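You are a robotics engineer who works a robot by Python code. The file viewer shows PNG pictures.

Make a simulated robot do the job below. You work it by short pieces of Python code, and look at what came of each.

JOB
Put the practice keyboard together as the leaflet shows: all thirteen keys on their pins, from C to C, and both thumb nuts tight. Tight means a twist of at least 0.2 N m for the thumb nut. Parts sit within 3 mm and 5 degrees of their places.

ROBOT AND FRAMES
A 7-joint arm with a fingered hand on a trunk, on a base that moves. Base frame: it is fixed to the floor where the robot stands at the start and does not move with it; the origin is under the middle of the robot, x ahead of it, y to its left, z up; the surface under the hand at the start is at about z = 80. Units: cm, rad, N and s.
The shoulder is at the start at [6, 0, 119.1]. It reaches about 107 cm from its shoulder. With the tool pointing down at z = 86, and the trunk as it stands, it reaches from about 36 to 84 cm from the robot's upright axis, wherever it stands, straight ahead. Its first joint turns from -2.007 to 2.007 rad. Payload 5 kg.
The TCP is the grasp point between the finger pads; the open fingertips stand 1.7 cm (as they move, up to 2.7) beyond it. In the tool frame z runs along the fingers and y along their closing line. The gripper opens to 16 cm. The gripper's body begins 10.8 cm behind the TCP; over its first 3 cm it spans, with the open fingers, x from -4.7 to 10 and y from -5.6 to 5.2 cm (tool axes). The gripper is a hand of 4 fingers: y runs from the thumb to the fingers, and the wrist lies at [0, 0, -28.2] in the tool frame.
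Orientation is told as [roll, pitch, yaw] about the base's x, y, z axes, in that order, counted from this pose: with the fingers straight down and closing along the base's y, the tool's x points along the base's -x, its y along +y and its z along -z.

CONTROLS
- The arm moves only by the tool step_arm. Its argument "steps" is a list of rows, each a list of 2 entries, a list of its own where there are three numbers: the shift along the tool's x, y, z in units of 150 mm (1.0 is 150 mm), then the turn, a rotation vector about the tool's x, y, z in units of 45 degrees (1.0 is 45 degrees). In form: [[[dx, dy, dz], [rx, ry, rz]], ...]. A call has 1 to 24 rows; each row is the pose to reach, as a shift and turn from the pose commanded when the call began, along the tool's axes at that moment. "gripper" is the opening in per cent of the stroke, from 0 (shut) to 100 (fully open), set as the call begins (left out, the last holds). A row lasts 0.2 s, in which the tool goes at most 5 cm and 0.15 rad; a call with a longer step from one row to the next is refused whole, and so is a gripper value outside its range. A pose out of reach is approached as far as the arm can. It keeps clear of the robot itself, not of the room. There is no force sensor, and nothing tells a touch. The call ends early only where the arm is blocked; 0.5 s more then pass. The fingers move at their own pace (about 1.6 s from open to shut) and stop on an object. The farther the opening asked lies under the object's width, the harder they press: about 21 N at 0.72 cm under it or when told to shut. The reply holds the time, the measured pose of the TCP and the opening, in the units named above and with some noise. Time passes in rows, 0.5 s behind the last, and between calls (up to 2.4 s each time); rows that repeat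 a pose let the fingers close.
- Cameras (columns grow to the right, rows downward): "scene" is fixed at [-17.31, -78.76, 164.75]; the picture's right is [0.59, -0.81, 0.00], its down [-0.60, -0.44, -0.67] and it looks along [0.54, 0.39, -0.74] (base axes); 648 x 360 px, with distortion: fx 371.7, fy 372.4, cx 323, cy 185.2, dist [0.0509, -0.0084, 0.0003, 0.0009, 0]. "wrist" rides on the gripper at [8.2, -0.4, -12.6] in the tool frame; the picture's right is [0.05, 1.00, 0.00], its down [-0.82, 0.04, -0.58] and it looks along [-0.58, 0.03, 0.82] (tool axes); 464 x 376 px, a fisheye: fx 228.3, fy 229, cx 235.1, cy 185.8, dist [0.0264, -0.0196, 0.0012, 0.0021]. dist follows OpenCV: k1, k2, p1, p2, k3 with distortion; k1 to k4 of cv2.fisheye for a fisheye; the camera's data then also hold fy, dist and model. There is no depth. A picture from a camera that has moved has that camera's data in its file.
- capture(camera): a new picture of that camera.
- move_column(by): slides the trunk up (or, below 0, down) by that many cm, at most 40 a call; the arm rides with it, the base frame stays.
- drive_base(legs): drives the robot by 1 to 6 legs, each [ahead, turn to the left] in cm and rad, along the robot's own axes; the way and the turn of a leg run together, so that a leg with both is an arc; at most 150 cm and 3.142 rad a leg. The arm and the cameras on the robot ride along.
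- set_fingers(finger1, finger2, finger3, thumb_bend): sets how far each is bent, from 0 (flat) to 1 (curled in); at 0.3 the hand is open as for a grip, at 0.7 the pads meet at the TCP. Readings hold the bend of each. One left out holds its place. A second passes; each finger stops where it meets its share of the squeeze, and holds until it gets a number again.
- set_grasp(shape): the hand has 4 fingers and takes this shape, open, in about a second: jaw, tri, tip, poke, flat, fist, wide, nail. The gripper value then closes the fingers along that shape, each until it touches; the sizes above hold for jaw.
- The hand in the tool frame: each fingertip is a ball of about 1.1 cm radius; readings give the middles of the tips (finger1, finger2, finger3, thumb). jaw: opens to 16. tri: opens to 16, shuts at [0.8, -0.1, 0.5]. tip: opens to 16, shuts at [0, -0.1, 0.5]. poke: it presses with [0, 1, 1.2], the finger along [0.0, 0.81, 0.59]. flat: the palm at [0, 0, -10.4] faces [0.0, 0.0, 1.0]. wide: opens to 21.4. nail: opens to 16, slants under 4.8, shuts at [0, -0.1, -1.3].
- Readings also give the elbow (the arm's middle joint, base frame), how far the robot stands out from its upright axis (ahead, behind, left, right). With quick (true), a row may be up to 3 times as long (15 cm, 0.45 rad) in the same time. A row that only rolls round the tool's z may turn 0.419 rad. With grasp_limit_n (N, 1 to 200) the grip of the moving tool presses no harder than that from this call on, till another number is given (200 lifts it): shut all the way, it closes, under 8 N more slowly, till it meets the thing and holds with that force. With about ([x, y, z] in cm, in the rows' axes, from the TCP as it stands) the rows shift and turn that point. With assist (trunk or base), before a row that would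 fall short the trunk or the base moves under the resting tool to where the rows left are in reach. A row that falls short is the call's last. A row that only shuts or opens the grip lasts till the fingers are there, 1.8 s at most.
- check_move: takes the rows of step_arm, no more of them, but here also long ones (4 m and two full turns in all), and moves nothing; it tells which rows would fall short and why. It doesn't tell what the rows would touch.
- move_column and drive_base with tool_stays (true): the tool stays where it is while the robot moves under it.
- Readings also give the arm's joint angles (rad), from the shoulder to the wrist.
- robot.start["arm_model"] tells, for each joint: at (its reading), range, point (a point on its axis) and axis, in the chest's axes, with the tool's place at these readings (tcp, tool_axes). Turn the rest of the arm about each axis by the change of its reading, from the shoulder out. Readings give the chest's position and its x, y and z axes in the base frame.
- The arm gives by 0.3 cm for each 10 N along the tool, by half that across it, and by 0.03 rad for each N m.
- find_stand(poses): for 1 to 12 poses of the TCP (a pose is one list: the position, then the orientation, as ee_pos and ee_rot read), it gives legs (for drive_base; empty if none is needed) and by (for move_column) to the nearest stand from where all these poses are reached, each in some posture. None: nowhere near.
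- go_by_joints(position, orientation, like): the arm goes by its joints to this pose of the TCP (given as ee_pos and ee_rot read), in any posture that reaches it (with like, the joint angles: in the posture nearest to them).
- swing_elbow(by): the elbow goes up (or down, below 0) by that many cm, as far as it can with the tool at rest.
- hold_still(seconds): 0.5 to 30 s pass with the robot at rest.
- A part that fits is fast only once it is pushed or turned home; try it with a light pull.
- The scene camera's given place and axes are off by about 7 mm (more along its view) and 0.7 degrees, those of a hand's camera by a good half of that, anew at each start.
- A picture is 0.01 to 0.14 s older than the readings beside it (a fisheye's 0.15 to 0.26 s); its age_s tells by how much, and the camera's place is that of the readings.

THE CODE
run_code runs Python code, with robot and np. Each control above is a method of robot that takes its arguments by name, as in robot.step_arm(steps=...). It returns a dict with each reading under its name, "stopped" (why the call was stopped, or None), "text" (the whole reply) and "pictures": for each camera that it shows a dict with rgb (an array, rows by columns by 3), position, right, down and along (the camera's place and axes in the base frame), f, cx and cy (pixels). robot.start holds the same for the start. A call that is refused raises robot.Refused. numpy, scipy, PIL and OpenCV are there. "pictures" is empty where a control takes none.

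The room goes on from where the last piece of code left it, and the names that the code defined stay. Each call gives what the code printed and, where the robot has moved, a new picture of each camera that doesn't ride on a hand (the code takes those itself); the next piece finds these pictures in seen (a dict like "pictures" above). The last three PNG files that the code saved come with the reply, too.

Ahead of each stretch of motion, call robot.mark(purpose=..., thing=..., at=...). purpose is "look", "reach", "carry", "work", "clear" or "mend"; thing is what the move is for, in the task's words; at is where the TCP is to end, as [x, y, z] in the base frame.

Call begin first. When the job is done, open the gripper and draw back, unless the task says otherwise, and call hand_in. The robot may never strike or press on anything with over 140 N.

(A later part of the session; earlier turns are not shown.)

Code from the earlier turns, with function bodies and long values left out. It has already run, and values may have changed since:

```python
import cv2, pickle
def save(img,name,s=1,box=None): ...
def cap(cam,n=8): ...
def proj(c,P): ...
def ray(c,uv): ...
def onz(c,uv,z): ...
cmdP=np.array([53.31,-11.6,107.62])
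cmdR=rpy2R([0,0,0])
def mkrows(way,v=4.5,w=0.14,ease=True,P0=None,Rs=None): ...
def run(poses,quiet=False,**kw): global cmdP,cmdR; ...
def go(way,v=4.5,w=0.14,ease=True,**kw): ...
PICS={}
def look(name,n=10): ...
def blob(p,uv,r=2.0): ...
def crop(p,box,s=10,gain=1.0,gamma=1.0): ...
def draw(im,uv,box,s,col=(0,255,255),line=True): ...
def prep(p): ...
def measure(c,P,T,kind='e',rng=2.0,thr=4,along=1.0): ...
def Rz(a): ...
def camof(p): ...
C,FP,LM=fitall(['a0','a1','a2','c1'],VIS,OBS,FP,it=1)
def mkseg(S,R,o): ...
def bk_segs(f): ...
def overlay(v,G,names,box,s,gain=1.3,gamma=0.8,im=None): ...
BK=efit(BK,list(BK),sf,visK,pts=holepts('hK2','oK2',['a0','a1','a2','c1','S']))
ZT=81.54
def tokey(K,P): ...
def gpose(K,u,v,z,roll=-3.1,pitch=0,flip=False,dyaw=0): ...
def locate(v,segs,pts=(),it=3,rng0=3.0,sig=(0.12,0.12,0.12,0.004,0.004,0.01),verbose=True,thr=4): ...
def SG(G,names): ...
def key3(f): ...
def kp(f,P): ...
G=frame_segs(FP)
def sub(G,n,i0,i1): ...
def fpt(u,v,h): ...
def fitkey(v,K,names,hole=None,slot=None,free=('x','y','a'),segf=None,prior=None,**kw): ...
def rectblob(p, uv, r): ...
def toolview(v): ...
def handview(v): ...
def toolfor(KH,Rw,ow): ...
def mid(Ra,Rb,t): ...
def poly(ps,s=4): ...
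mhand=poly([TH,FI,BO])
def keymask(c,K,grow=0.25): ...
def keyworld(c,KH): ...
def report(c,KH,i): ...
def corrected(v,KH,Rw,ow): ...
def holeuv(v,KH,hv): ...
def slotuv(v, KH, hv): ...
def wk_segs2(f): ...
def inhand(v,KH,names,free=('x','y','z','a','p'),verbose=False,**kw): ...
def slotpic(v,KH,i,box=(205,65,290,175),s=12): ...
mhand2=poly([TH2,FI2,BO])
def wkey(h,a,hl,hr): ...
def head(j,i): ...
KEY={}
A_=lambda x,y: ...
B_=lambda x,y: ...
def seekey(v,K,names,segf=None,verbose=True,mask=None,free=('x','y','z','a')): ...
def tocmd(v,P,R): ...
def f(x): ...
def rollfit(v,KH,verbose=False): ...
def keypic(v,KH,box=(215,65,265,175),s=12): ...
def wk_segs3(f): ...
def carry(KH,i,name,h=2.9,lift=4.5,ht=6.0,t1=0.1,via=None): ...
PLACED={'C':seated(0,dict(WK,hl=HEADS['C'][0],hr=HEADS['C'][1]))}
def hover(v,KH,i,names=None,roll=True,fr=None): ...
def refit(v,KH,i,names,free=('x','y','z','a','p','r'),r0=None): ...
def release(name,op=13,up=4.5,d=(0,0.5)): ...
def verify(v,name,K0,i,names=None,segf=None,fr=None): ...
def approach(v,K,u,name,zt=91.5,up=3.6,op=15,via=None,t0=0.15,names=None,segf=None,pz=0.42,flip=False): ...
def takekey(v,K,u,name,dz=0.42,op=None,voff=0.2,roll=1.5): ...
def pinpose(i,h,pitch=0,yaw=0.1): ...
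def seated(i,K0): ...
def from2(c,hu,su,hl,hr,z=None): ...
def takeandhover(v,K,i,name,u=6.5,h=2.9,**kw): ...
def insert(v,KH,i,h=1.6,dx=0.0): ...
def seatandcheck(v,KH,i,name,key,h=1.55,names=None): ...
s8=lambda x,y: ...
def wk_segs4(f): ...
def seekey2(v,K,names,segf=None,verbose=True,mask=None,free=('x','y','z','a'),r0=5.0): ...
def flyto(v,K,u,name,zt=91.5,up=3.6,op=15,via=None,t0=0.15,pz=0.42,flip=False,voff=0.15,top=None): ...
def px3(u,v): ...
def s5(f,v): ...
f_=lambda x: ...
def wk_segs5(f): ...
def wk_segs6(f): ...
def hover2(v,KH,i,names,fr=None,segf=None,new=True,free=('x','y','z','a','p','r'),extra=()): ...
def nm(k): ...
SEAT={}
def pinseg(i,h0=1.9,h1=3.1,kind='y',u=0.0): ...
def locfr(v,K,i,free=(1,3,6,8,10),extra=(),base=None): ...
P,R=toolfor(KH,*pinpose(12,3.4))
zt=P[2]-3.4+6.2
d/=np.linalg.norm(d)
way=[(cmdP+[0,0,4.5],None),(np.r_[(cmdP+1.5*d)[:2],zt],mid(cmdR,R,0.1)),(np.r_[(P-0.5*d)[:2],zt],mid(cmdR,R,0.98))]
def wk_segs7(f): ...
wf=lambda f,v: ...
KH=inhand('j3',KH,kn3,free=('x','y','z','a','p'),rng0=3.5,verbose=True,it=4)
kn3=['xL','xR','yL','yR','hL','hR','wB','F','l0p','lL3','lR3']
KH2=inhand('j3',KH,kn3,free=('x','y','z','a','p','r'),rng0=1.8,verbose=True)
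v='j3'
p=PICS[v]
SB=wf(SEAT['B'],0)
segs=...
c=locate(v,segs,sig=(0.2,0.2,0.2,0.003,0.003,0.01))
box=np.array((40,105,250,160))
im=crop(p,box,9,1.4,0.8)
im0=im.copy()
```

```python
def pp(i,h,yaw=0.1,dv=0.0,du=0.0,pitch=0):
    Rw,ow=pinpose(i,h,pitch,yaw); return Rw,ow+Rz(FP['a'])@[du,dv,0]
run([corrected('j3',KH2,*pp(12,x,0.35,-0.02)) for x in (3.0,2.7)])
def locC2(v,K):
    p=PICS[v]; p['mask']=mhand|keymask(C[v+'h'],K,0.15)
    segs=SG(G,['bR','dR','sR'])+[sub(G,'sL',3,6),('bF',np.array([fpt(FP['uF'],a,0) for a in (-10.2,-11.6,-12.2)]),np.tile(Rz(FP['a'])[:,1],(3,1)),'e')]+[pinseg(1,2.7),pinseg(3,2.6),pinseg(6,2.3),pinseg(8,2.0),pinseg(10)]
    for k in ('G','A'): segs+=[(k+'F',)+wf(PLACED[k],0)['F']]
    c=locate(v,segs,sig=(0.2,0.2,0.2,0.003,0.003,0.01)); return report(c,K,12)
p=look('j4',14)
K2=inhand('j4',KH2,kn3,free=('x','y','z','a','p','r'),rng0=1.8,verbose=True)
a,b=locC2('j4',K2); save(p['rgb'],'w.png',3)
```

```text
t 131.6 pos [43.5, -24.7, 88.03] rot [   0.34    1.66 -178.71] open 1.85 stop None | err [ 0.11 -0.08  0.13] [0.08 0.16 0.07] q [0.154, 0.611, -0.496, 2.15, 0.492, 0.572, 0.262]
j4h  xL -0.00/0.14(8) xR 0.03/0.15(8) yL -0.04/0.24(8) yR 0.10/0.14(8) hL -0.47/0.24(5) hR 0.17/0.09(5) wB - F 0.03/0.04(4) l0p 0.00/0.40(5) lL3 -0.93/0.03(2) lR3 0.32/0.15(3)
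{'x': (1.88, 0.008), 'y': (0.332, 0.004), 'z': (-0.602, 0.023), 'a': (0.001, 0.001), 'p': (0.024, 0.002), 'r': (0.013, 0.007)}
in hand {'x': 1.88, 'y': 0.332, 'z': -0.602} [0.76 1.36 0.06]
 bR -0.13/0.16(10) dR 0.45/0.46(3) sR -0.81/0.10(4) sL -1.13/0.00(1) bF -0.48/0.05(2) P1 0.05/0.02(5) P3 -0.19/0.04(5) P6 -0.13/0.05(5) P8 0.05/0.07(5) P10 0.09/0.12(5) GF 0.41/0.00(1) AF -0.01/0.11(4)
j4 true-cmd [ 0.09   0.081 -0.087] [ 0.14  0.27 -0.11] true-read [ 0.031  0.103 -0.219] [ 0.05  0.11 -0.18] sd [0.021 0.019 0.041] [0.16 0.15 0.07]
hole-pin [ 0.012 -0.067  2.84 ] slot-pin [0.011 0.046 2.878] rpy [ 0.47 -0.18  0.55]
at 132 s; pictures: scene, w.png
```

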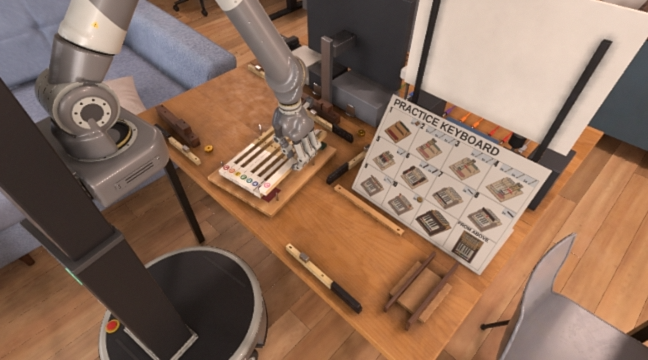

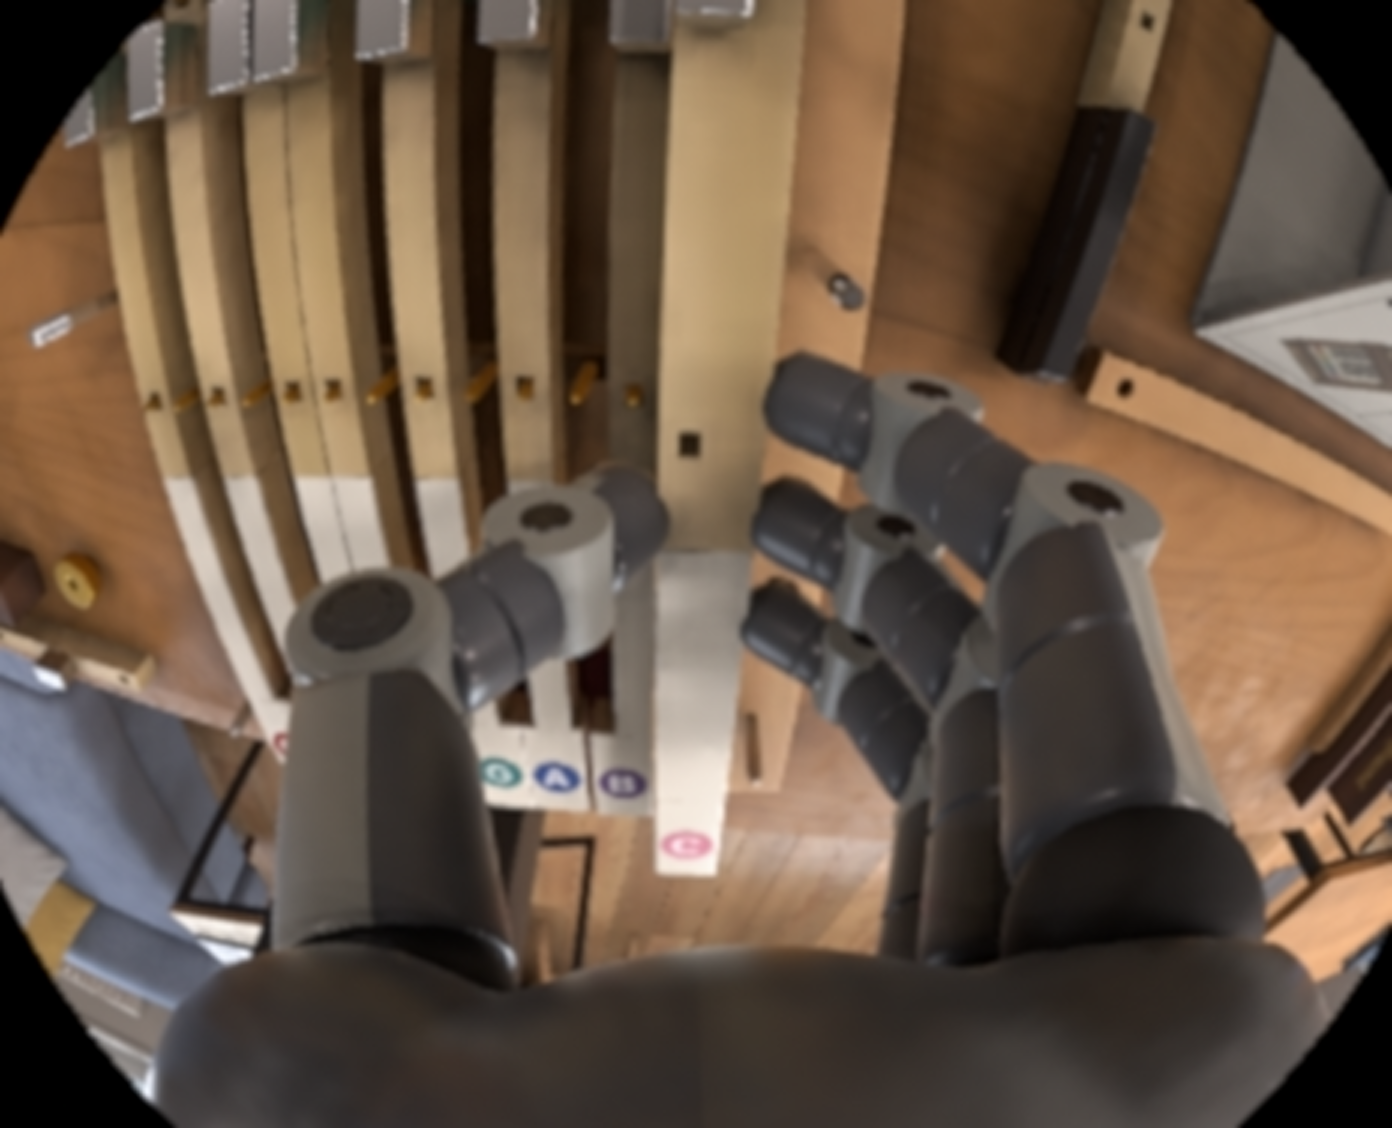

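```python
KH3=K2
run([corrected('j4',KH3,*pp(12,x,0.4,-0.02)) for x in (2.5,2.05,1.62)])
p=look('j5',14)
K2=inhand('j5',KH3,kn3,free=('x','y','z','a','p','r'),rng0=1.8,verbose=True)
a,b=locC2('j5',K2); save(p['rgb'],'w.png',3)
```

```text
t 132.5 pos [43.4, -24.57, 86.76] rot [   1.2     1.6  -178.82] open 1.85 stop None | err [ 0.02 -0.01  0.07] [-0.31  0.02  0.09] q [0.161, 0.635, -0.478, 2.154, 0.522, 0.532, 0.264]
j5h  xL -0.07/0.12(8) xR 0.08/0.17(8) yL -0.08/0.12(8) yR 0.11/0.14(8) hL -0.02/0.18(5) hR 0.02/0.04(5) wB 1.13/0.00(1) F -0.02/0.07(4) l0p -0.03/0.33(5) lL3 -0.96/0.04(2) lR3 0.40/0.20(3)
{'x': (1.878, 0.008), 'y': (0.322, 0.004), 'z': (-0.572, 0.021), 'a': (-0.004, 0.0), 'p': (0.019, 0.002), 'r': (0.011, 0.007)}
in hand {'x': 1.878, 'y': 0.322, 'z': -0.572} [ 0.63  1.07 -0.21]
 bR -0.16/0.19(11) dR 0.08/0.38(3) sR -0.53/0.19(4) sL -1.01/0.00(1) bF -0.40/0.13(2) P1 0.04/0.03(5) P3 -0.12/0.09(5) P6 -0.15/0.07(5) P8 0.01/0.13(5) P10 0.11/0.05(5) GF -0.01/0.00(1) AF 0.07/0.42(4)
j5 true-cmd [0.037 0.144 0.036] [-0.1   0.16  0.04] true-read [ 0.002  0.134 -0.015] [ 0.21  0.15 -0.05] sd [0.016 0.017 0.04 ] [0.21 0.15 0.06]
hole-pin [-0.043  0.015  1.775] slot-pin [-0.043  0.074  1.857] rpy [-0.36 -0.4   0.28]
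at 132 s; pictures: scene, w.png
```

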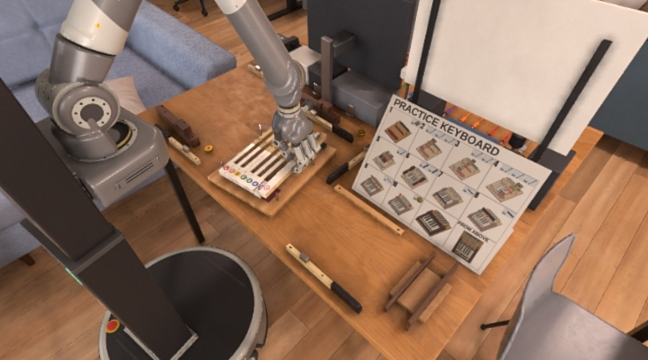

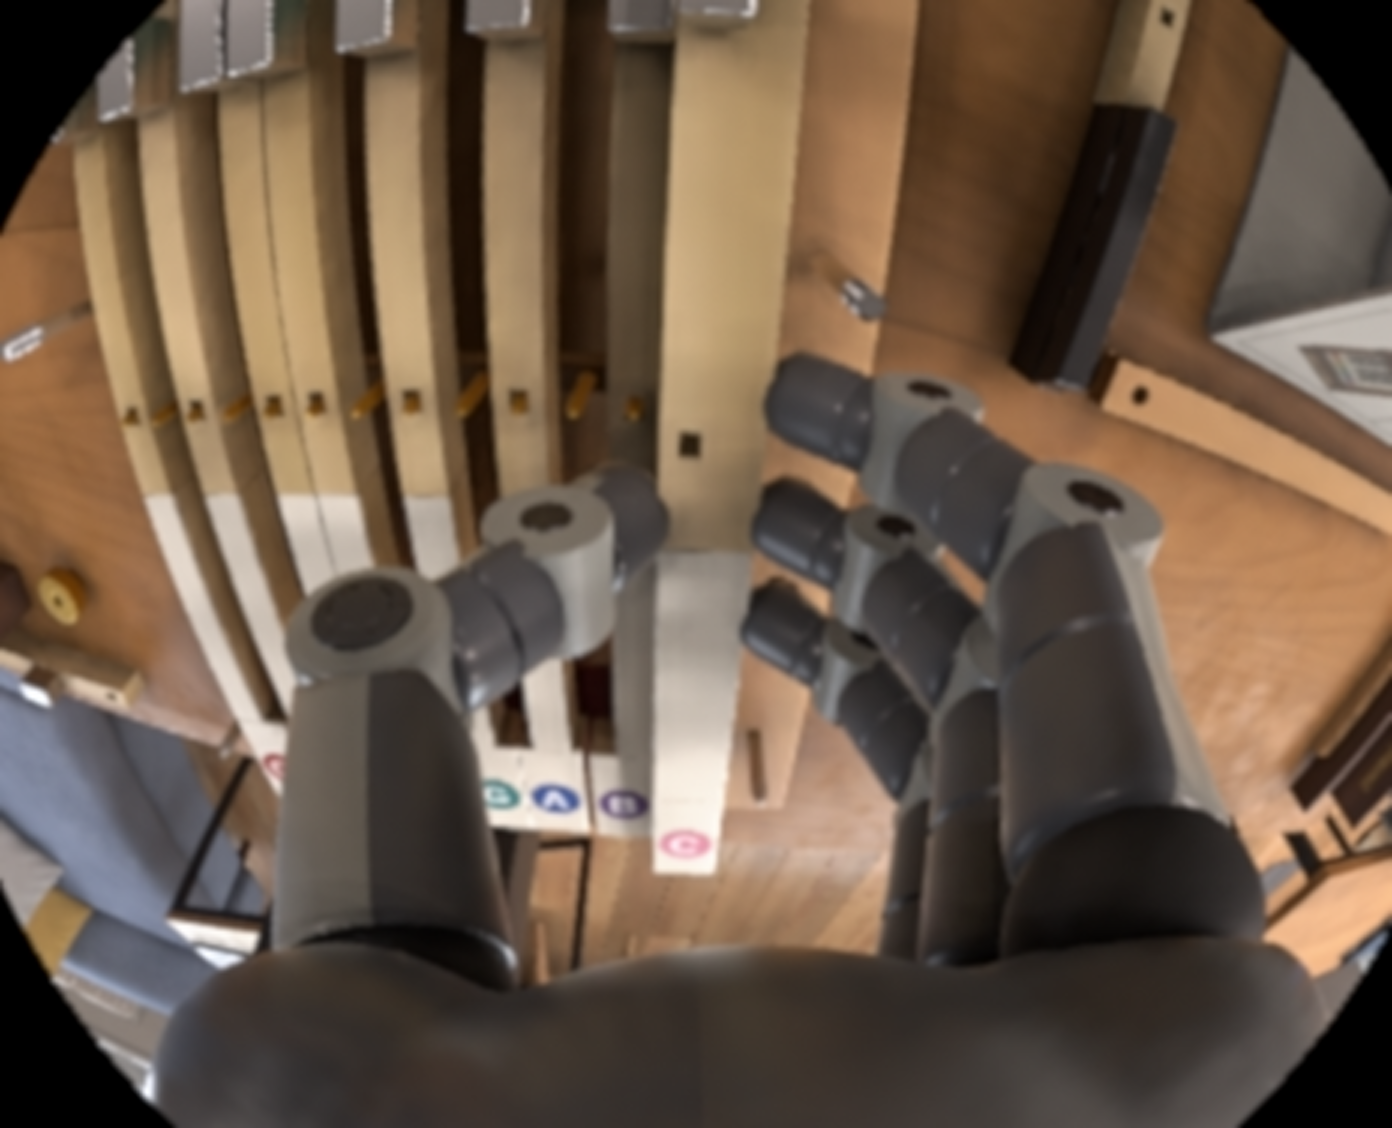

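```python
P0=cmdP.copy(); robot.mark(purpose='clear',thing='high C key',at=list(map(float,P0+[0,0.2,4.6])))
run([(P0-[0,0,0.08],cmdR),(P0,cmdR),(P0+[0,0,0.8],cmdR),(P0+[0,0.1,2.6],cmdR),(P0+[0,0.2,4.6],cmdR)],gripper=19)
p=look('j6',12); PLACED['C2']=seated(12,KEY['C2']); save(p['rgb'],'w.png',3)
ps=cap('scene',8); save(ps['rgb'],'s.png',8,(205,105,345,220))
```

```text
t 134.8 pos [43.34, -24.32, 91.34] rot [   1.2     1.72 -178.71] open 2.93 stop None | err [-0.04  0.04  0.05] [-0.3 -0.1  0.2] q [0.077, 0.539, -0.572, 2.164, 0.403, 0.632, 0.319]
at 135 s; pictures: scene, w.png, s.png
```

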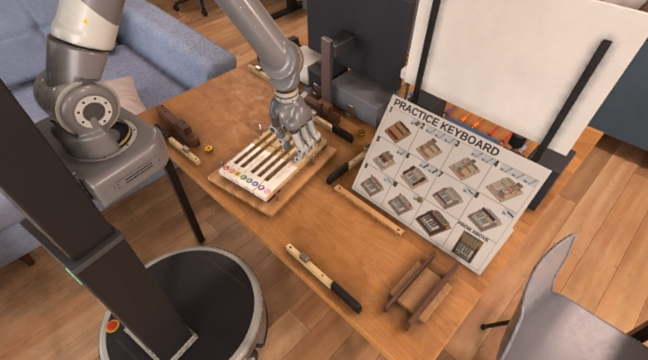

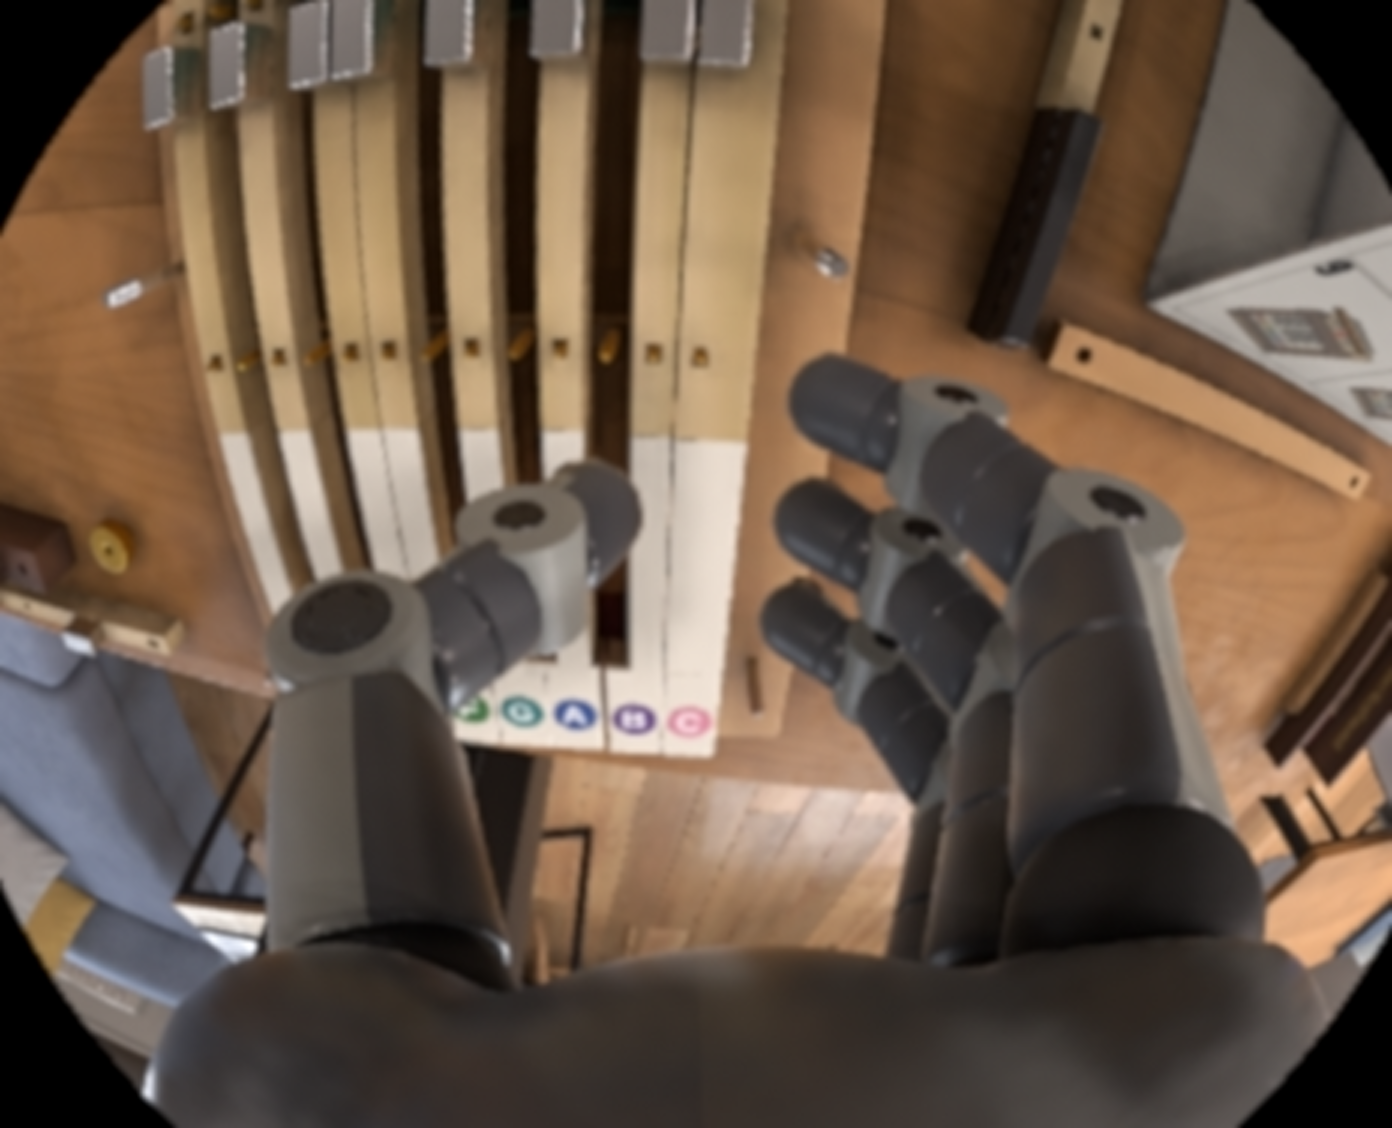

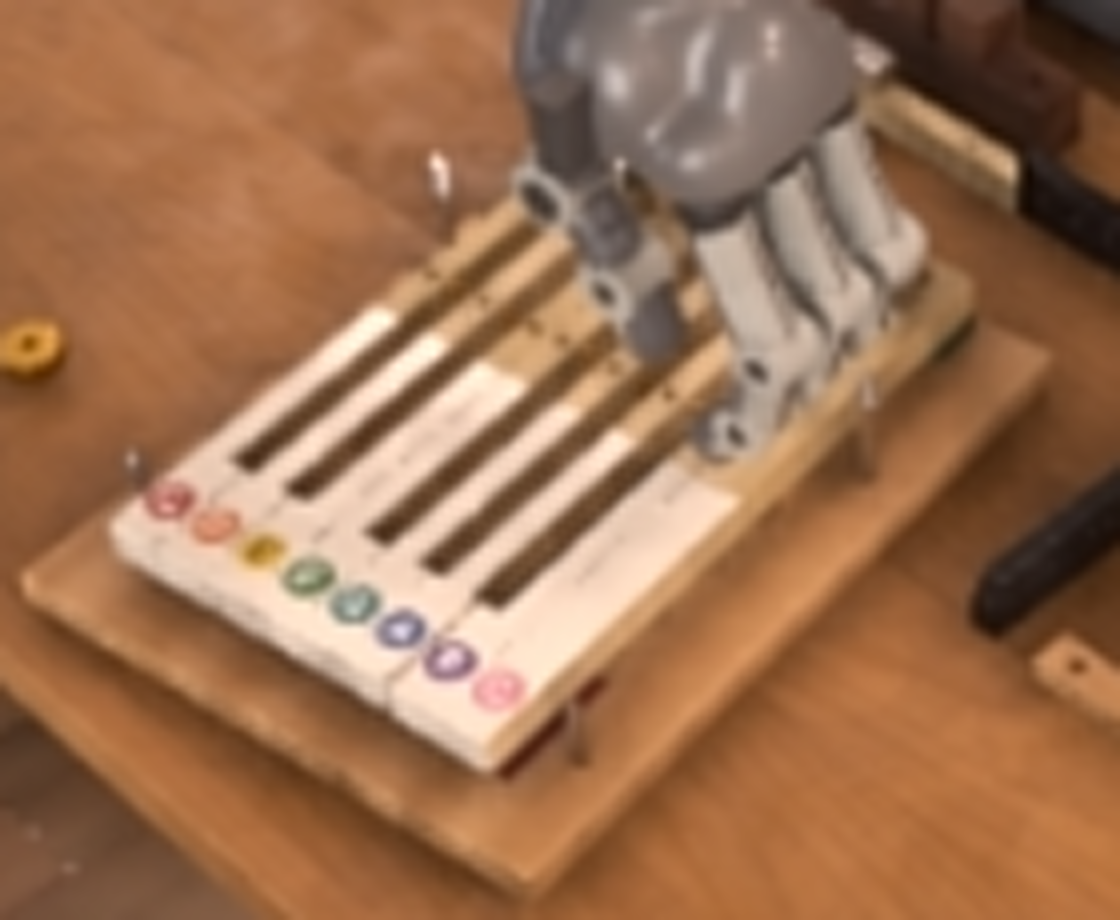

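```python
def onxt(ct,uv,x):
    d=ray(ct,uv); o=np.array(ct['position']); return o+d*(x-o[0])/d[0]
for v,q,qt in (('i1',(1102,500),[(532,515),(352,615)]),('i3',(1069,491),[(568,517),(383,611)]),('j1',(1122,505),[(512,515),(335,620)])):
    ct=C[toolview(v)]; p=PICS[v]
    u=blob(p,px3(*q),7); print(v,'PIP',np.round(onxt(ct,u,4.3),2),'tip',p['tips'][0],'thumb',[np.round(onxt(ct,blob(p,px3(*a),7),x),2) for a,x in zip(qt,(1.35,1.5))],p['tips'][3])
ct=C['i1t']; print(np.round(onxt(ct,px3(1175,535),4.3),2),np.round(onxt(ct,px3(1030,480),4.3),2))
# leaflet corner
v='j6'; p=PICS[v]; p['mask']=mhand2
segs=SG(G,['bR','dR','sR'])+[sub(G,'sL',3,6)]+[pinseg(1,2.7),pinseg(3,2.6),pinseg(6,2.3),pinseg(8,2.0),pinseg(10)]+[(k+'F',)+wf(PLACED[k],0)['F'] for k in ('G','A','C2')]
c=locate(v,segs,sig=(0.2,0.2,0.2,0.003,0.003,0.01))
for v,q in (('j6',(1148,303)),('i3',(1207,327)),('i5',(1160,294)),('j5',(1212,333)),('h5',(1552*0.75,(470/4+40)*3))):
    print(v,np.round(onz(C[v],px3(*q),79.75),2))
ims=[]
for v in ('j6','h5'):
    box=np.array((330,0,464,200)); im=crop(PICS[v],box,5,1.3,0.8)
    draw(im,proj(C[v],np.linspace([48.4,-42.2,79.7],[63.2,-44.3,105.8],30)),box,5); draw(im,proj(C[v],np.linspace([48.4,-42.2,79.7],[63.2,-44.3,79.7],30)),box,5,(255,0,255))
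    draw(im,proj(C[v],kp(BK,[[0,0,0],[-3.3,0,1.17],[-11.7,0,1.17],[5.4,0,1.6],[7.76,0,1.6]])),box,5,(255,0,0),line=False)
    ims.append(im)
save(np.hstack(ims),'k.png')
```

```text
i1 PIP [ 4.3   5.62 -5.15] tip [3.01 2.17 0.61] thumb [array([ 1.35, -3.33, -1.64]), array([ 1.5 , -5.1 , -5.36])] [-0.04 -2.52  0.36]
i3 PIP [ 4.3   5.02 -4.94] tip [3.03 1.47 0.58] thumb [array([ 1.35, -2.59, -1.65]), array([ 1.5 , -5.64, -4.46])] [ 0.03 -1.61  0.25]
j1 PIP [ 4.3   5.86 -5.24] tip [3.   2.73 0.64] thumb [array([ 1.35, -3.7 , -1.69]), array([ 1.5 , -5.95, -4.5 ])] [-0.06 -2.95  0.42]
[ 4.3   6.39 -5.97] [ 4.3   4.48 -4.76]
 bR -0.03/0.16(11) dR 0.01/0.17(4) sR -0.20/0.38(6) sL -0.60/0.00(1) P1 0.12/0.05(5) P3 -0.17/0.01(5) P6 0.01/0.05(5) P8 -0.12/0.06(5) P10 0.21/0.06(5) GF 0.11/0.37(4) AF -0.52/0.07(4) C2F 0.40/0.08(4)
j6 true-cmd [-0.001  0.2   -0.142] [-0.06 -0.16  0.14] true-read [-0.019  0.177 -0.075] [ 0.24 -0.07 -0.06] sd [0.023 0.036 0.044] [0.23 0.16 0.06]
j6 [ 48.68 -42.16  79.75]
i3 [ 48.66 -42.36  79.75]
i5 [ 48.66 -42.34  79.75]
j5 [ 48.73 -42.31  79.75]
h5 [ 48.5  -42.29  79.75]
at 135 s; pictures: k.png
```

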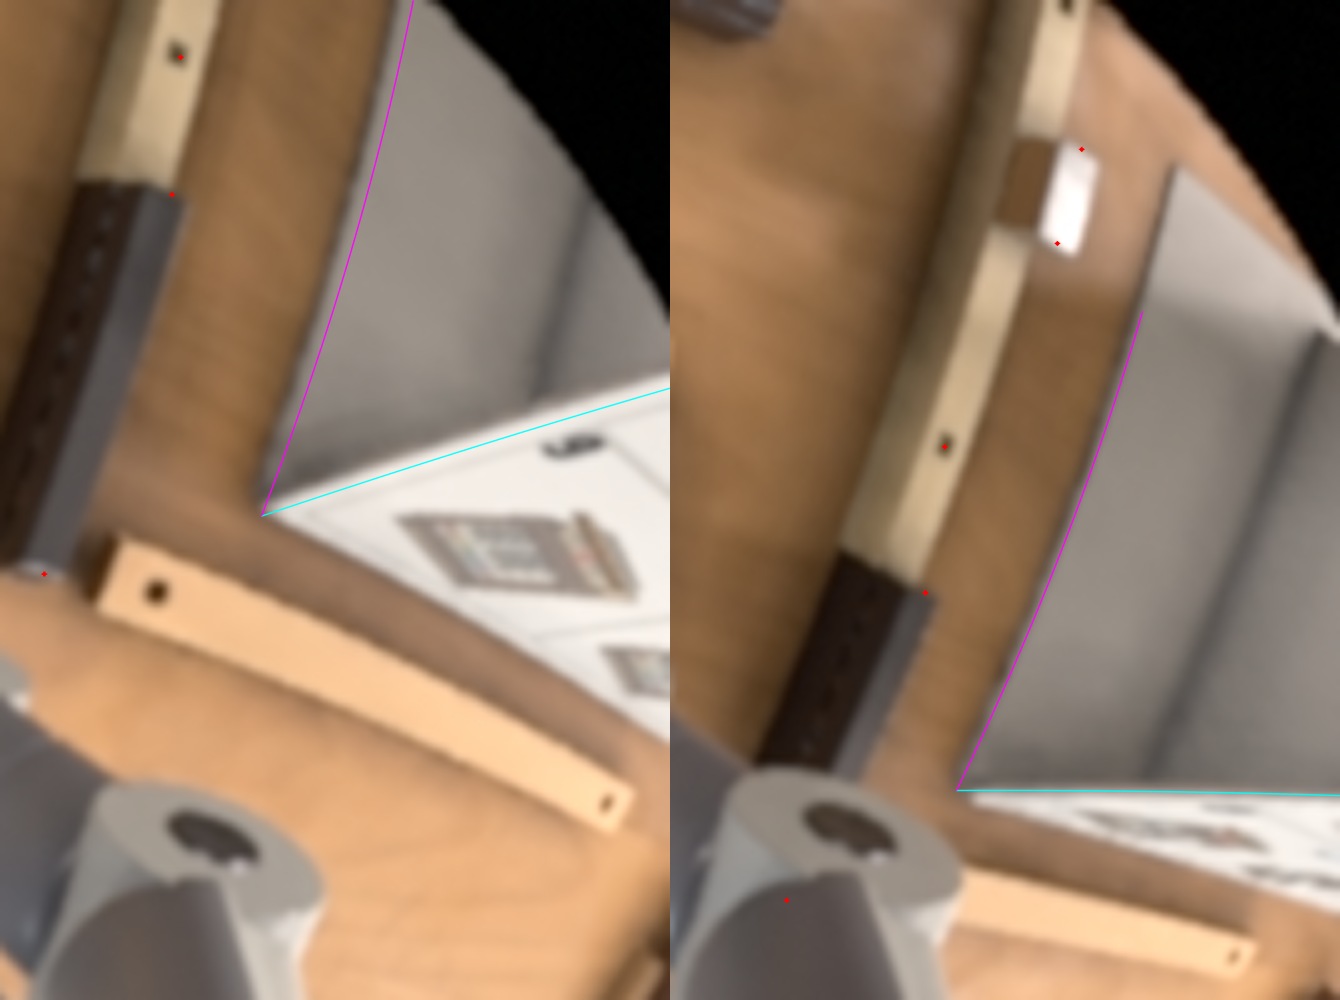

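```python
def bk_segs2(f):
    w=f['w']/2
    return bk_segs(f)+[('eL',(8.4,w,0),(12.2,w,0),'e',8),('eR',(8.4,-w,0),(12.2,-w,0),'e',8),('mL',(-2.6,w,0),(-0.6,w,0),'e',4),('nL',(3.2,w,0),(4.4,w,0),'e',3),('nR',(2.4,-w,0),(4.4,-w,0),'e',3),
      ('sL',(11.45,.205,0),(11.97,.205,0),'e',3),('sR',(11.45,-.205,0),(11.97,-.205,0),'e',3),('s0',(11.33,-.08,0),(11.33,.08,0),'e',2),('s1',(12.09,-.08,0),(12.09,.08,0),'e',2)]
bf=lambda f,v: mkseg(bk_segs2(f),*key3(f))
BLK=dict(BK); BLK.update(w=1.34,H=1.8,T=1.17,bw=1.1,lh=1.65,lw=1.22,p=0,r=0,z=ZT)
def bkey(x,y,adeg): return dict(BLK,x=x,y=y,a=np.radians(adeg))
KB2=bkey(58.09,-36.52,-8.29)
P,R=gpose(KB2,1.3,0.6,ZT+0.42,roll=-2.0,dyaw=-0.7)
robot.mark(purpose='reach',thing='black key',at=list(map(float,P)))
way=[(np.array([47.0,-26.5,91.4]),mid(cmdR,R,0.2)),(P+[-1.5,1.8,6.6],mid(cmdR,R,0.96)),(P+[0,0,3.6],R)]
go(way,v=[4,4,2.2],gripper=14)
p=look('k1',12); save(p['rgb'],'w.png',3)
p['mask']=mhand2; prep(p); c=camof(p); C['k1']=c
save(overlay('k1',bf(KB2,0),['eL','eR','mL','nL','nR','lL','lR','l0','l1','kL','kR','kF','kB','kB0'],(150,0,400,330),4),'k.png')
```

```text
t 136.8 pos [59.44, -36.06, 85.75] rot [ 2.0100e+00 -1.7000e-01  1.7086e+02] open 2.28 stop None | err [-0.02  0.05  0.19] [ 0.02  0.17 -0.15] q [0.215, 1.025, -0.572, 1.417, 0.337, 1.012, 0.506]
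at 137 s; pictures: scene, w.png, k.png
```

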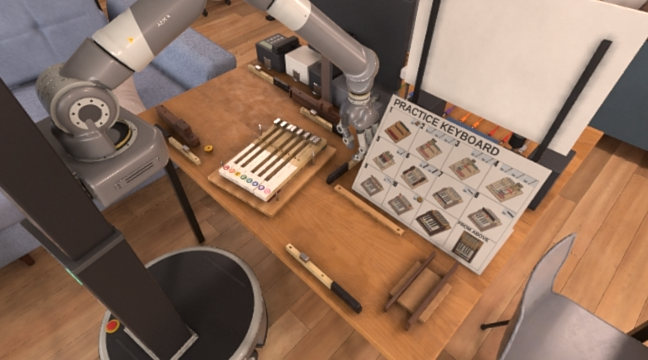

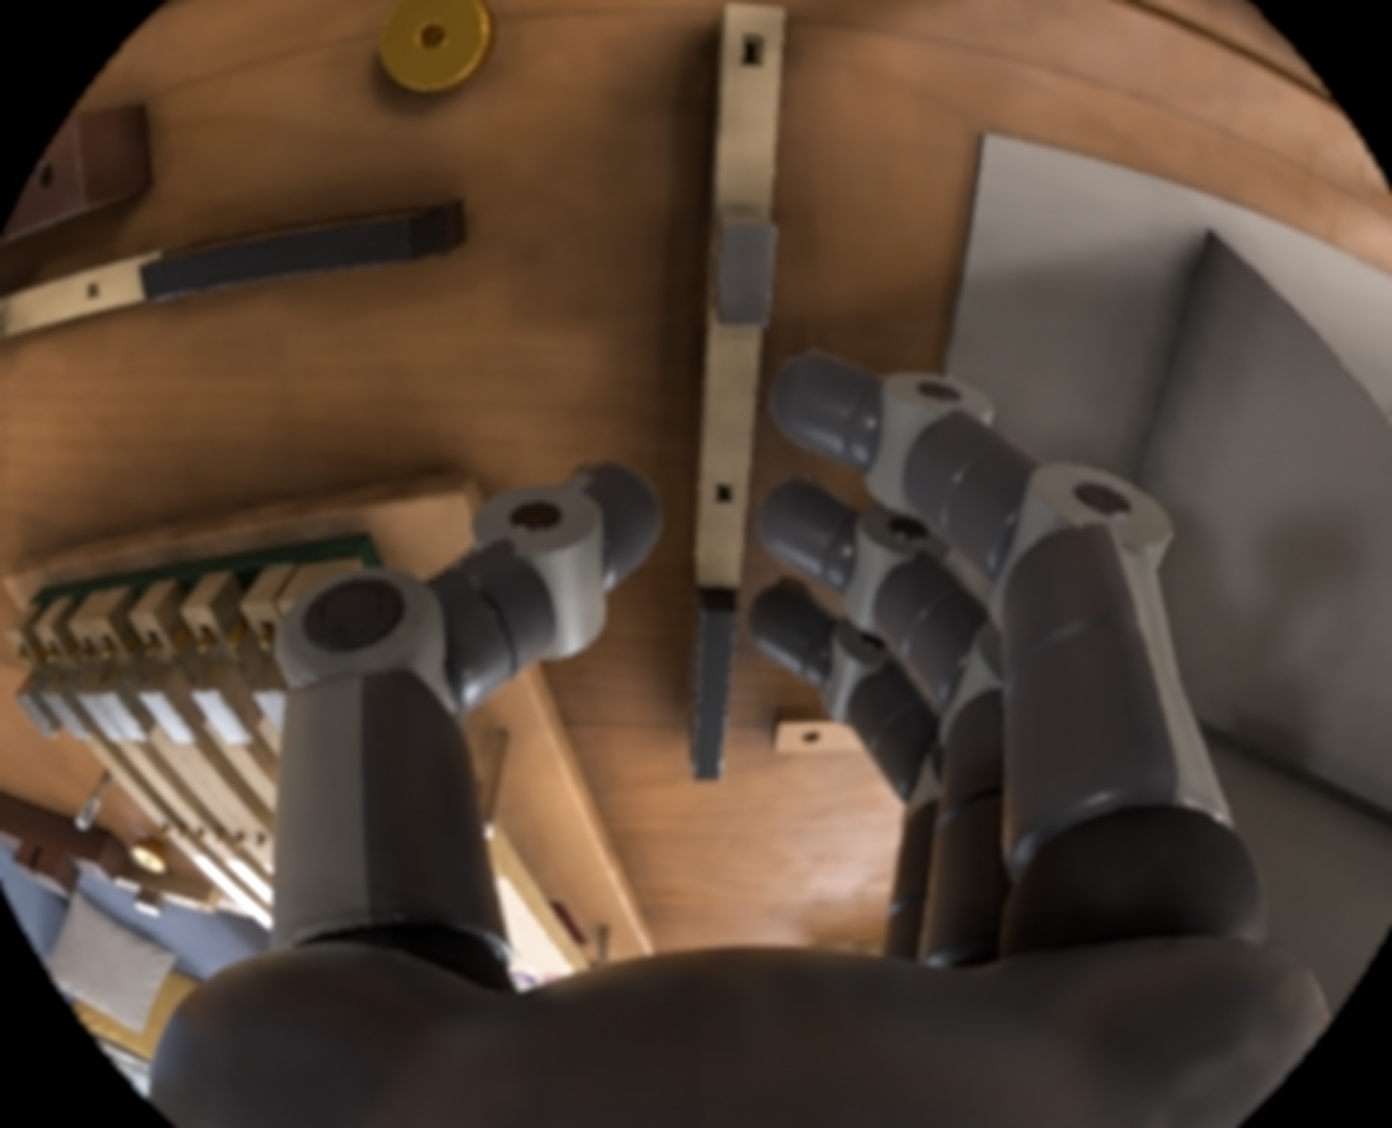

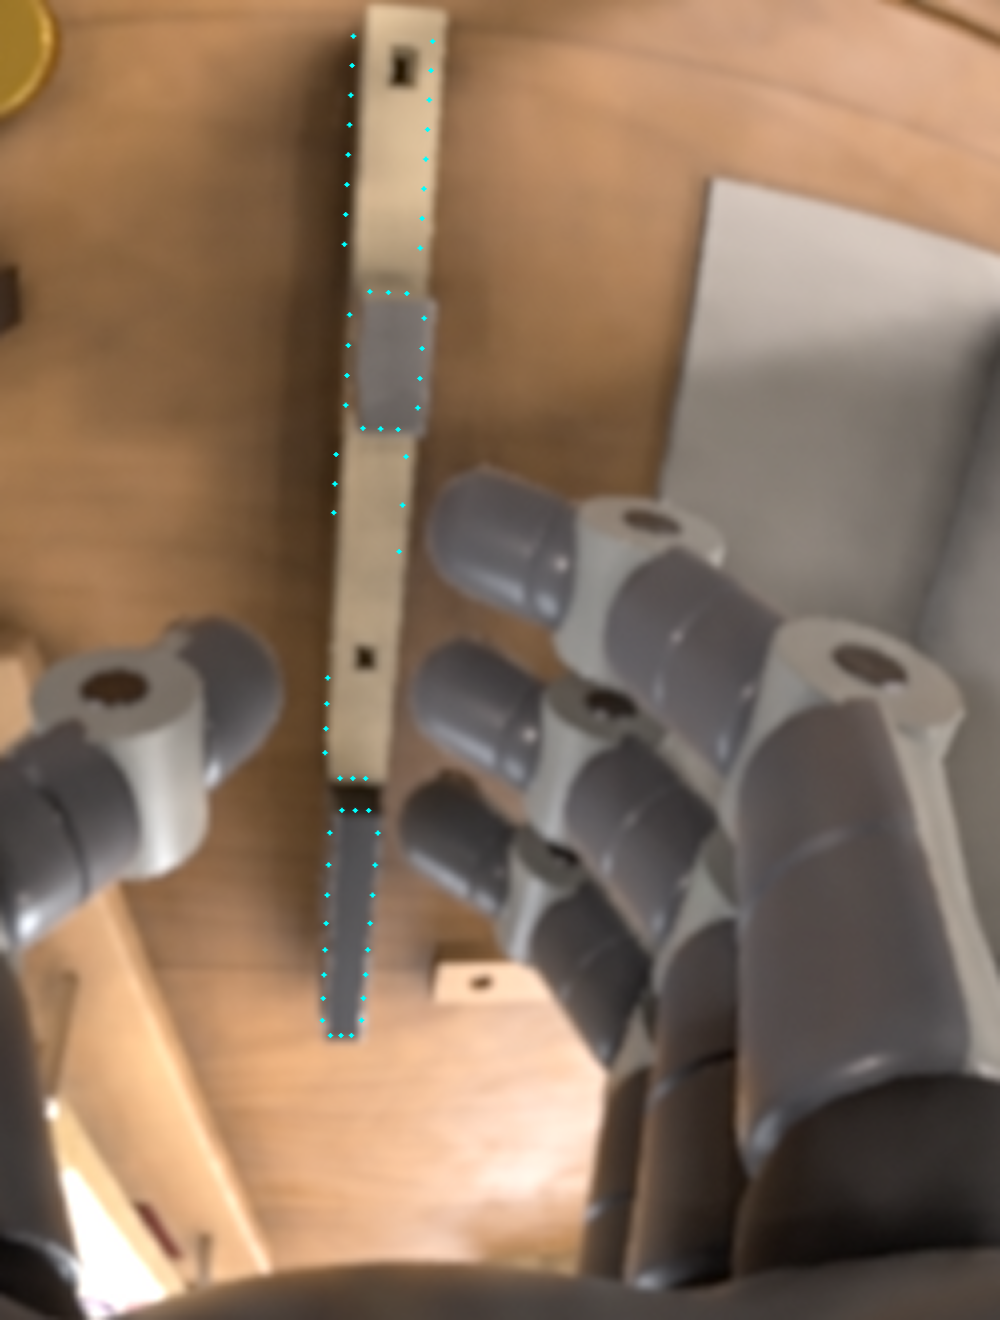

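```python
bn=['eL','eR','nL','nR','mL','end','kL','kR','kB','kB0','kF','lL','lR','l0','l1']
K=seekey('k1',KB2,['eL','eR','nL','nR','mL','end'],segf=bf)
c=C['k1']; hu=rectblob(PICS['k1'],proj(c,kp(K,[0,0,0])),(4,3.5))[0]; su=rectblob(PICS['k1'],proj(c,kp(K,[11.71,0,0])),(5.5,8))[0]
K=fitkey('k1',K,bn,hu,su,free=('x','y','z','a','w','bw','lw','l0','l1','uk','uf','T','ue'),segf=bf,prior=dict(z=0.1))
save(overlay('k1',bf(K,0),bn,(150,0,400,330),4),'k.png')
for q in [(984,135),(946,370)]: print(np.round(tokey(K,onz(c,px3(*q),79.85)),2))
print('nut',onz(c,blob(PICS['k1'],px3(432,37),4),81.35))
```

```text
k1  eL 0.01/0.15(8) eR 0.02/0.11(8) nL 0.05/0.04(3) nR -0.36/0.05(3) mL 0.33/0.16(4) end -
{'x': (58.031, 0.013), 'y': (-36.606, 0.011), 'z': (81.632, 0.029), 'a': (-0.152, 0.001)}
moved by [-0.06 -0.09  0.09] -0.44 holes apart 11.77
k1  eL 0.08/0.16(8) eR 0.16/0.13(8) nL -0.10/0.04(3) nR -0.45/0.05(3) mL 0.06/0.17(4) end - kL 0.18/0.62(7) kR 0.14/0.21(8) kB 0.07/0.06(3) kB0 -0.07/0.12(3) kF 0.00/0.05(3) lL -0.64/0.36(3) lR -0.27/0.16(4) l0 0.01/0.21(3) l1 0.00/0.09(2)
{'x': (58.033, 0.012), 'y': (-36.589, 0.007), 'z': (81.631, 0.029), 'a': (-0.155, 0.001), 'w': (1.345, 0.011), 'bw': (1.042, 0.023), 'lw': (1.227, 0.024), 'l0': (5.403, 0.019), 'l1': (7.695, 0.019), 'uk': (-3.346, 0.03), 'uf': (-11.831, 0.07), 'T': (1.153, 0.038), 'ue': (12.828, 1.0)}
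[10.53 -6.55]
[ 3.51 -6.61]
nut [ 71.34392124 -31.10019224  81.35      ]
at 137 s; pictures: k.png
```

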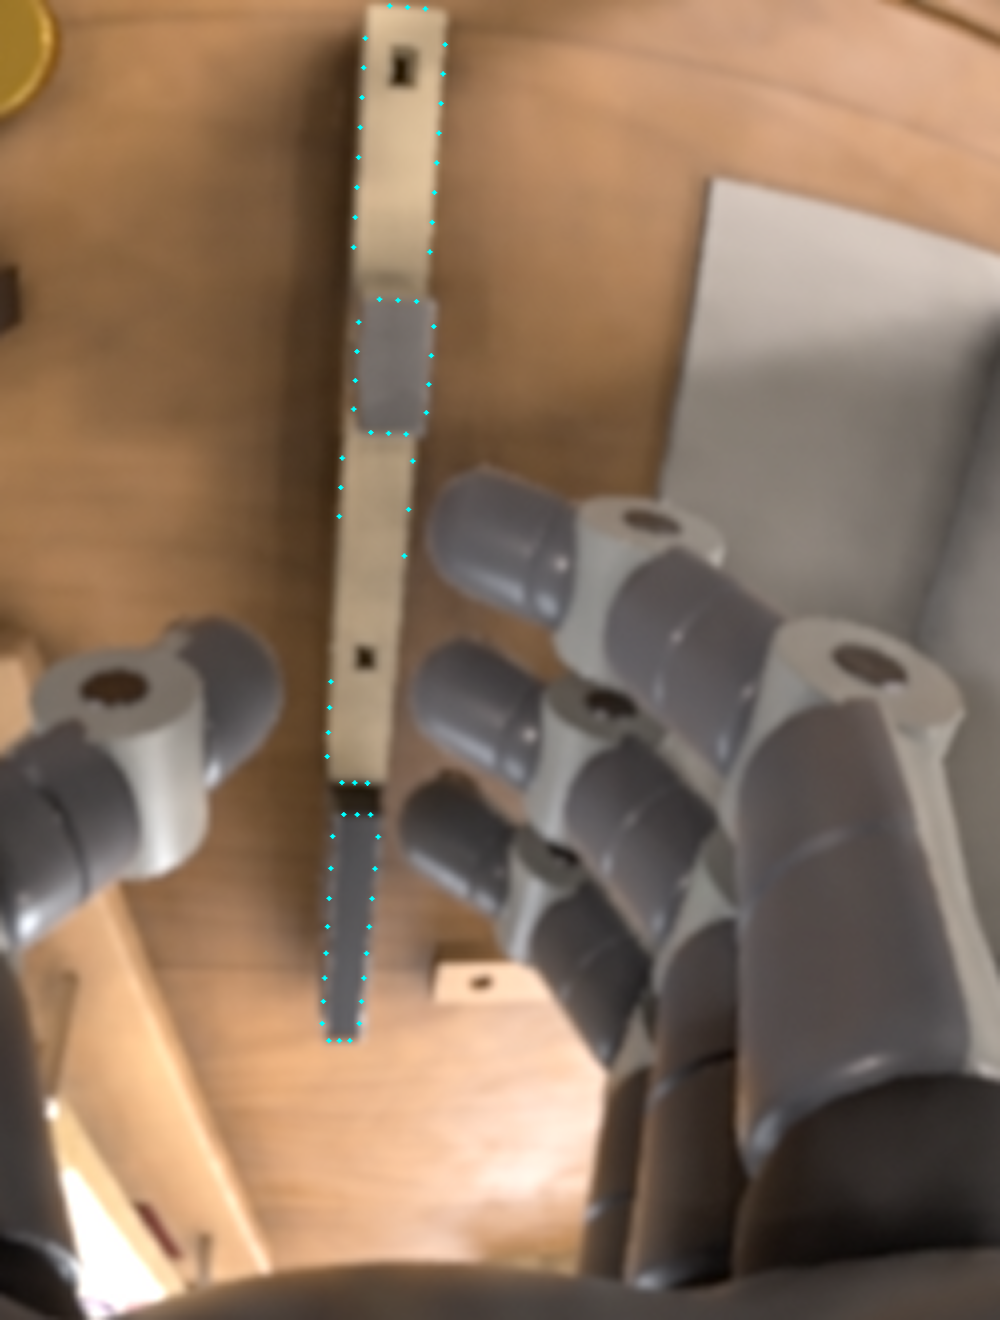

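```python
BLK.update(bw=1.05,l0=5.4,l1=7.72,uk=-3.35,uf=-11.83,T=1.16); K.update(w=1.34)
def bmask(c,K,grow=0.25):
    m=np.zeros((376,464),np.uint8); w=0.64+grow
    for (u0,u1,z1) in [(a,a+2,0) for a in np.arange(-12.5,12,1.5)]+[(11,13.1,0),(K['l0'],K['l1'],1.7),(-12,-7.5,1.2),(-7.5,-3.3,1.2)]:
        P=np.array([[u,v,z] for u in (u0,u1) for v in (-w,w) for z in (-1.8,z1)]); cv2.fillConvexPoly(m,cv2.convexHull(np.int32(np.round(proj(c,kp(K,P))))),1)
    return m
def binhand(v,KH,names,free=('x','y','z','a','p','r'),slot=True,verbose=True,**kw):
    hv=handview(v); PICS[v].pop('mask',None); C[hv].pop('mask',None); hu=holeuv(v,KH,hv)
    K=fitkey(hv,KH,names,hu,None,free=free,segf=bf,prior=dict(p=0.02,r=0.03,z=0.15),verbose=verbose,**kw)
    print('in hand',{k:round(float(K[k]),3) for k in 'xyz'},np.round(np.degrees([K['r'],K['p'],K['a']]),2)); return K
KH=takekey('k1',K,1.35,'black key',op=12,voff=0.25,roll=-1.5)
p=look('k2',10)
bk=['eL','eR','nL','sL','sR','s0','s1','kL','kR','kB','kB0','kF','lL','lR','l0','l1']
KH=binhand('k2',KH,bk,rng0=3.5,it=4)
save(overlay('k2h',bf(KH,0),bk,(150,0,400,330),4),'k.png')
```

```text
t 139.4 pos [59.46, -36.68, 82.02] rot [1.5500e+00 1.7000e-01 1.7091e+02] open 0.96 stop None | err [ 0.1  -0.01  0.18] [-0.05  0.01  0.33] q [0.25, 1.091, -0.541, 1.389, 0.38, 0.958, 0.499]
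[0.69, 0.69, 0.68, 0.67] [[3.0, 1.25, 0.66], [-0.1, 1.39, 0.57], [-2.97, 1.4, 0.58], [-0.01, -1.67, 0.33]]
k2h  eL -0.10/0.27(7) eR 0.22/0.26(7) nL -0.16/0.18(3) sL 0.41/0.14(3) sR -0.68/0.07(3) s0 -1.03/0.13(2) s1 - kL -0.04/0.59(7) kR 0.22/0.32(8) kB 0.12/0.10(3) kB0 -0.25/0.16(3) kF 0.30/0.06(3) lL -0.62/0.36(4) lR 0.35/0.33(4) l0 0.08/0.05(3) l1 0.29/0.08(3)
{'x': (-1.364, 0.021), 'y': (-0.035, 0.008), 'z': (-0.332, 0.032), 'a': (0.001, 0.001), 'p': (-0.003, 0.003), 'r': (0.104, 0.007)}
in hand {'x': -1.364, 'y': -0.035, 'z': -0.332} [ 5.98 -0.16  0.07]
at 139 s; pictures: scene, k.png
```

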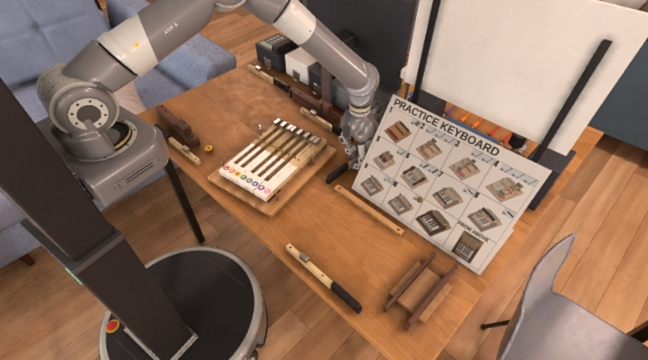

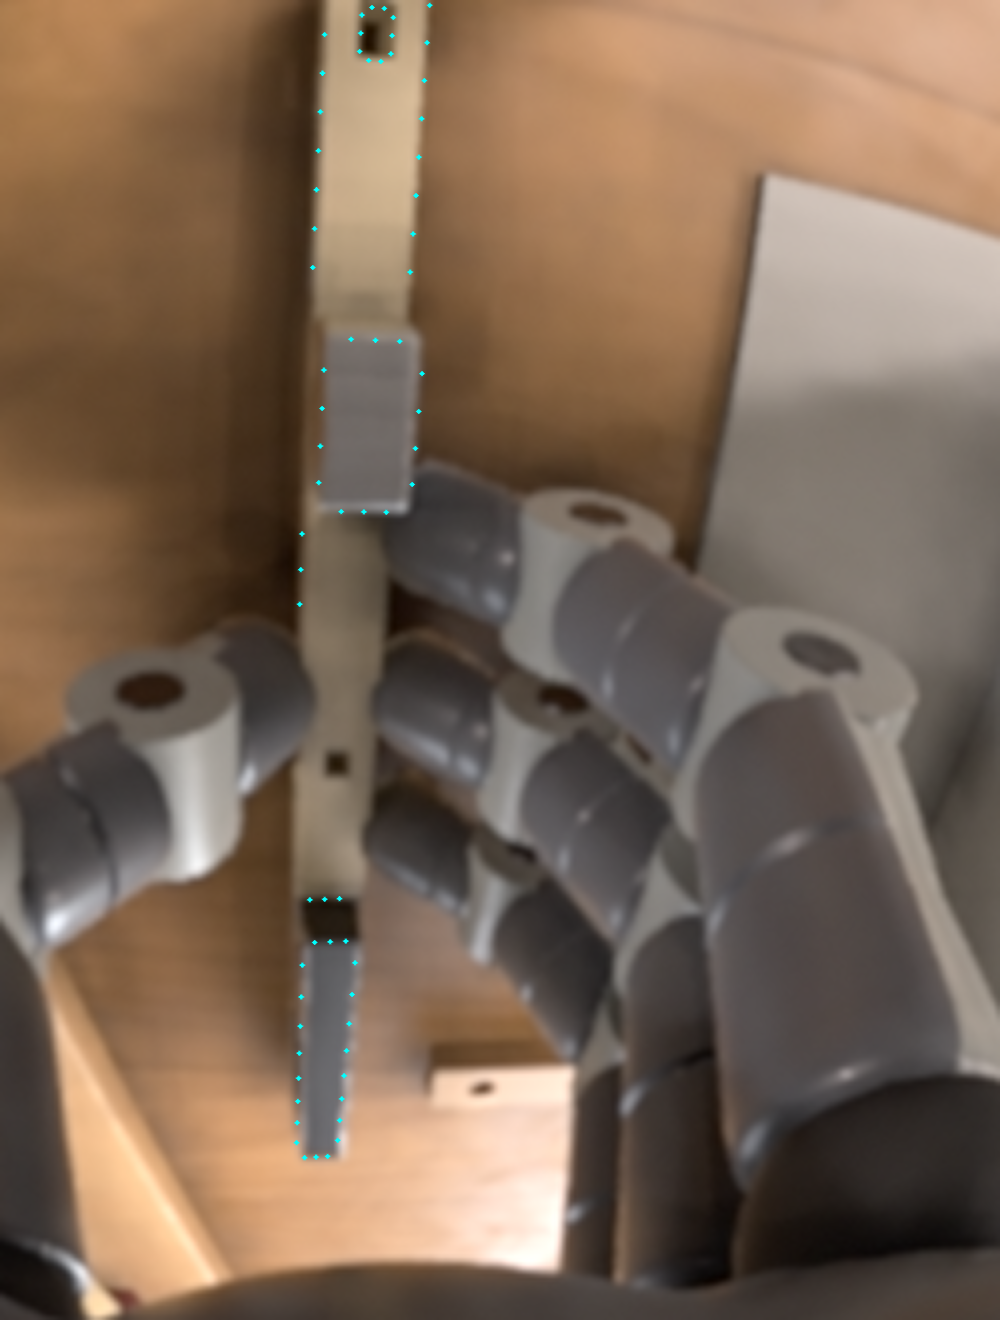

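```python
KH['p']+=0.012; KH['r']=np.radians(5.5)
r=carry(KH,10,'black key',h=4.15,ht=6.0,t1=0.03)
p=look('k3',14); save(p['rgb'],'w.png',3)
KH=binhand('k3',KH,bk,rng0=3.5,it=4)
save(overlay('k3h',bf(KH,0),bk,(170,0,310,300),5),'k.png')
```

```text
t 142.1 pos [46.45, -21.41, 89.19] rot [   5.39    0.23 -179.11] open 1.0 stop None | err [-0.14  0.08  0.2 ] [0.11 0.31 0.2 ] q [-0.087, 0.625, -0.602, 2.135, 0.417, 0.569, 0.496]
k3h  eL 0.17/0.39(6) eR 0.09/0.12(7) nL 0.31/0.18(3) sL -0.00/0.03(2) sR -0.67/0.20(3) s0 0.04/0.08(2) s1 - kL 0.69/0.53(4) kR -0.16/0.32(8) kB 0.39/0.03(3) kB0 0.06/0.26(3) kF -0.23/0.09(3) lL -0.33/0.44(4) lR 0.84/0.00(1) l0 -0.51/0.00(2) l1 0.50/0.00(1)
{'x': (-1.272, 0.01), 'y': (-0.048, 0.009), 'z': (-0.282, 0.017), 'a': (0.01, 0.001), 'p': (0.0, 0.002), 'r': (0.116, 0.007)}
in hand {'x': -1.272, 'y': -0.048, 'z': -0.282} [6.63 0.01 0.59]
at 142 s; pictures: scene, w.png, k.png
```

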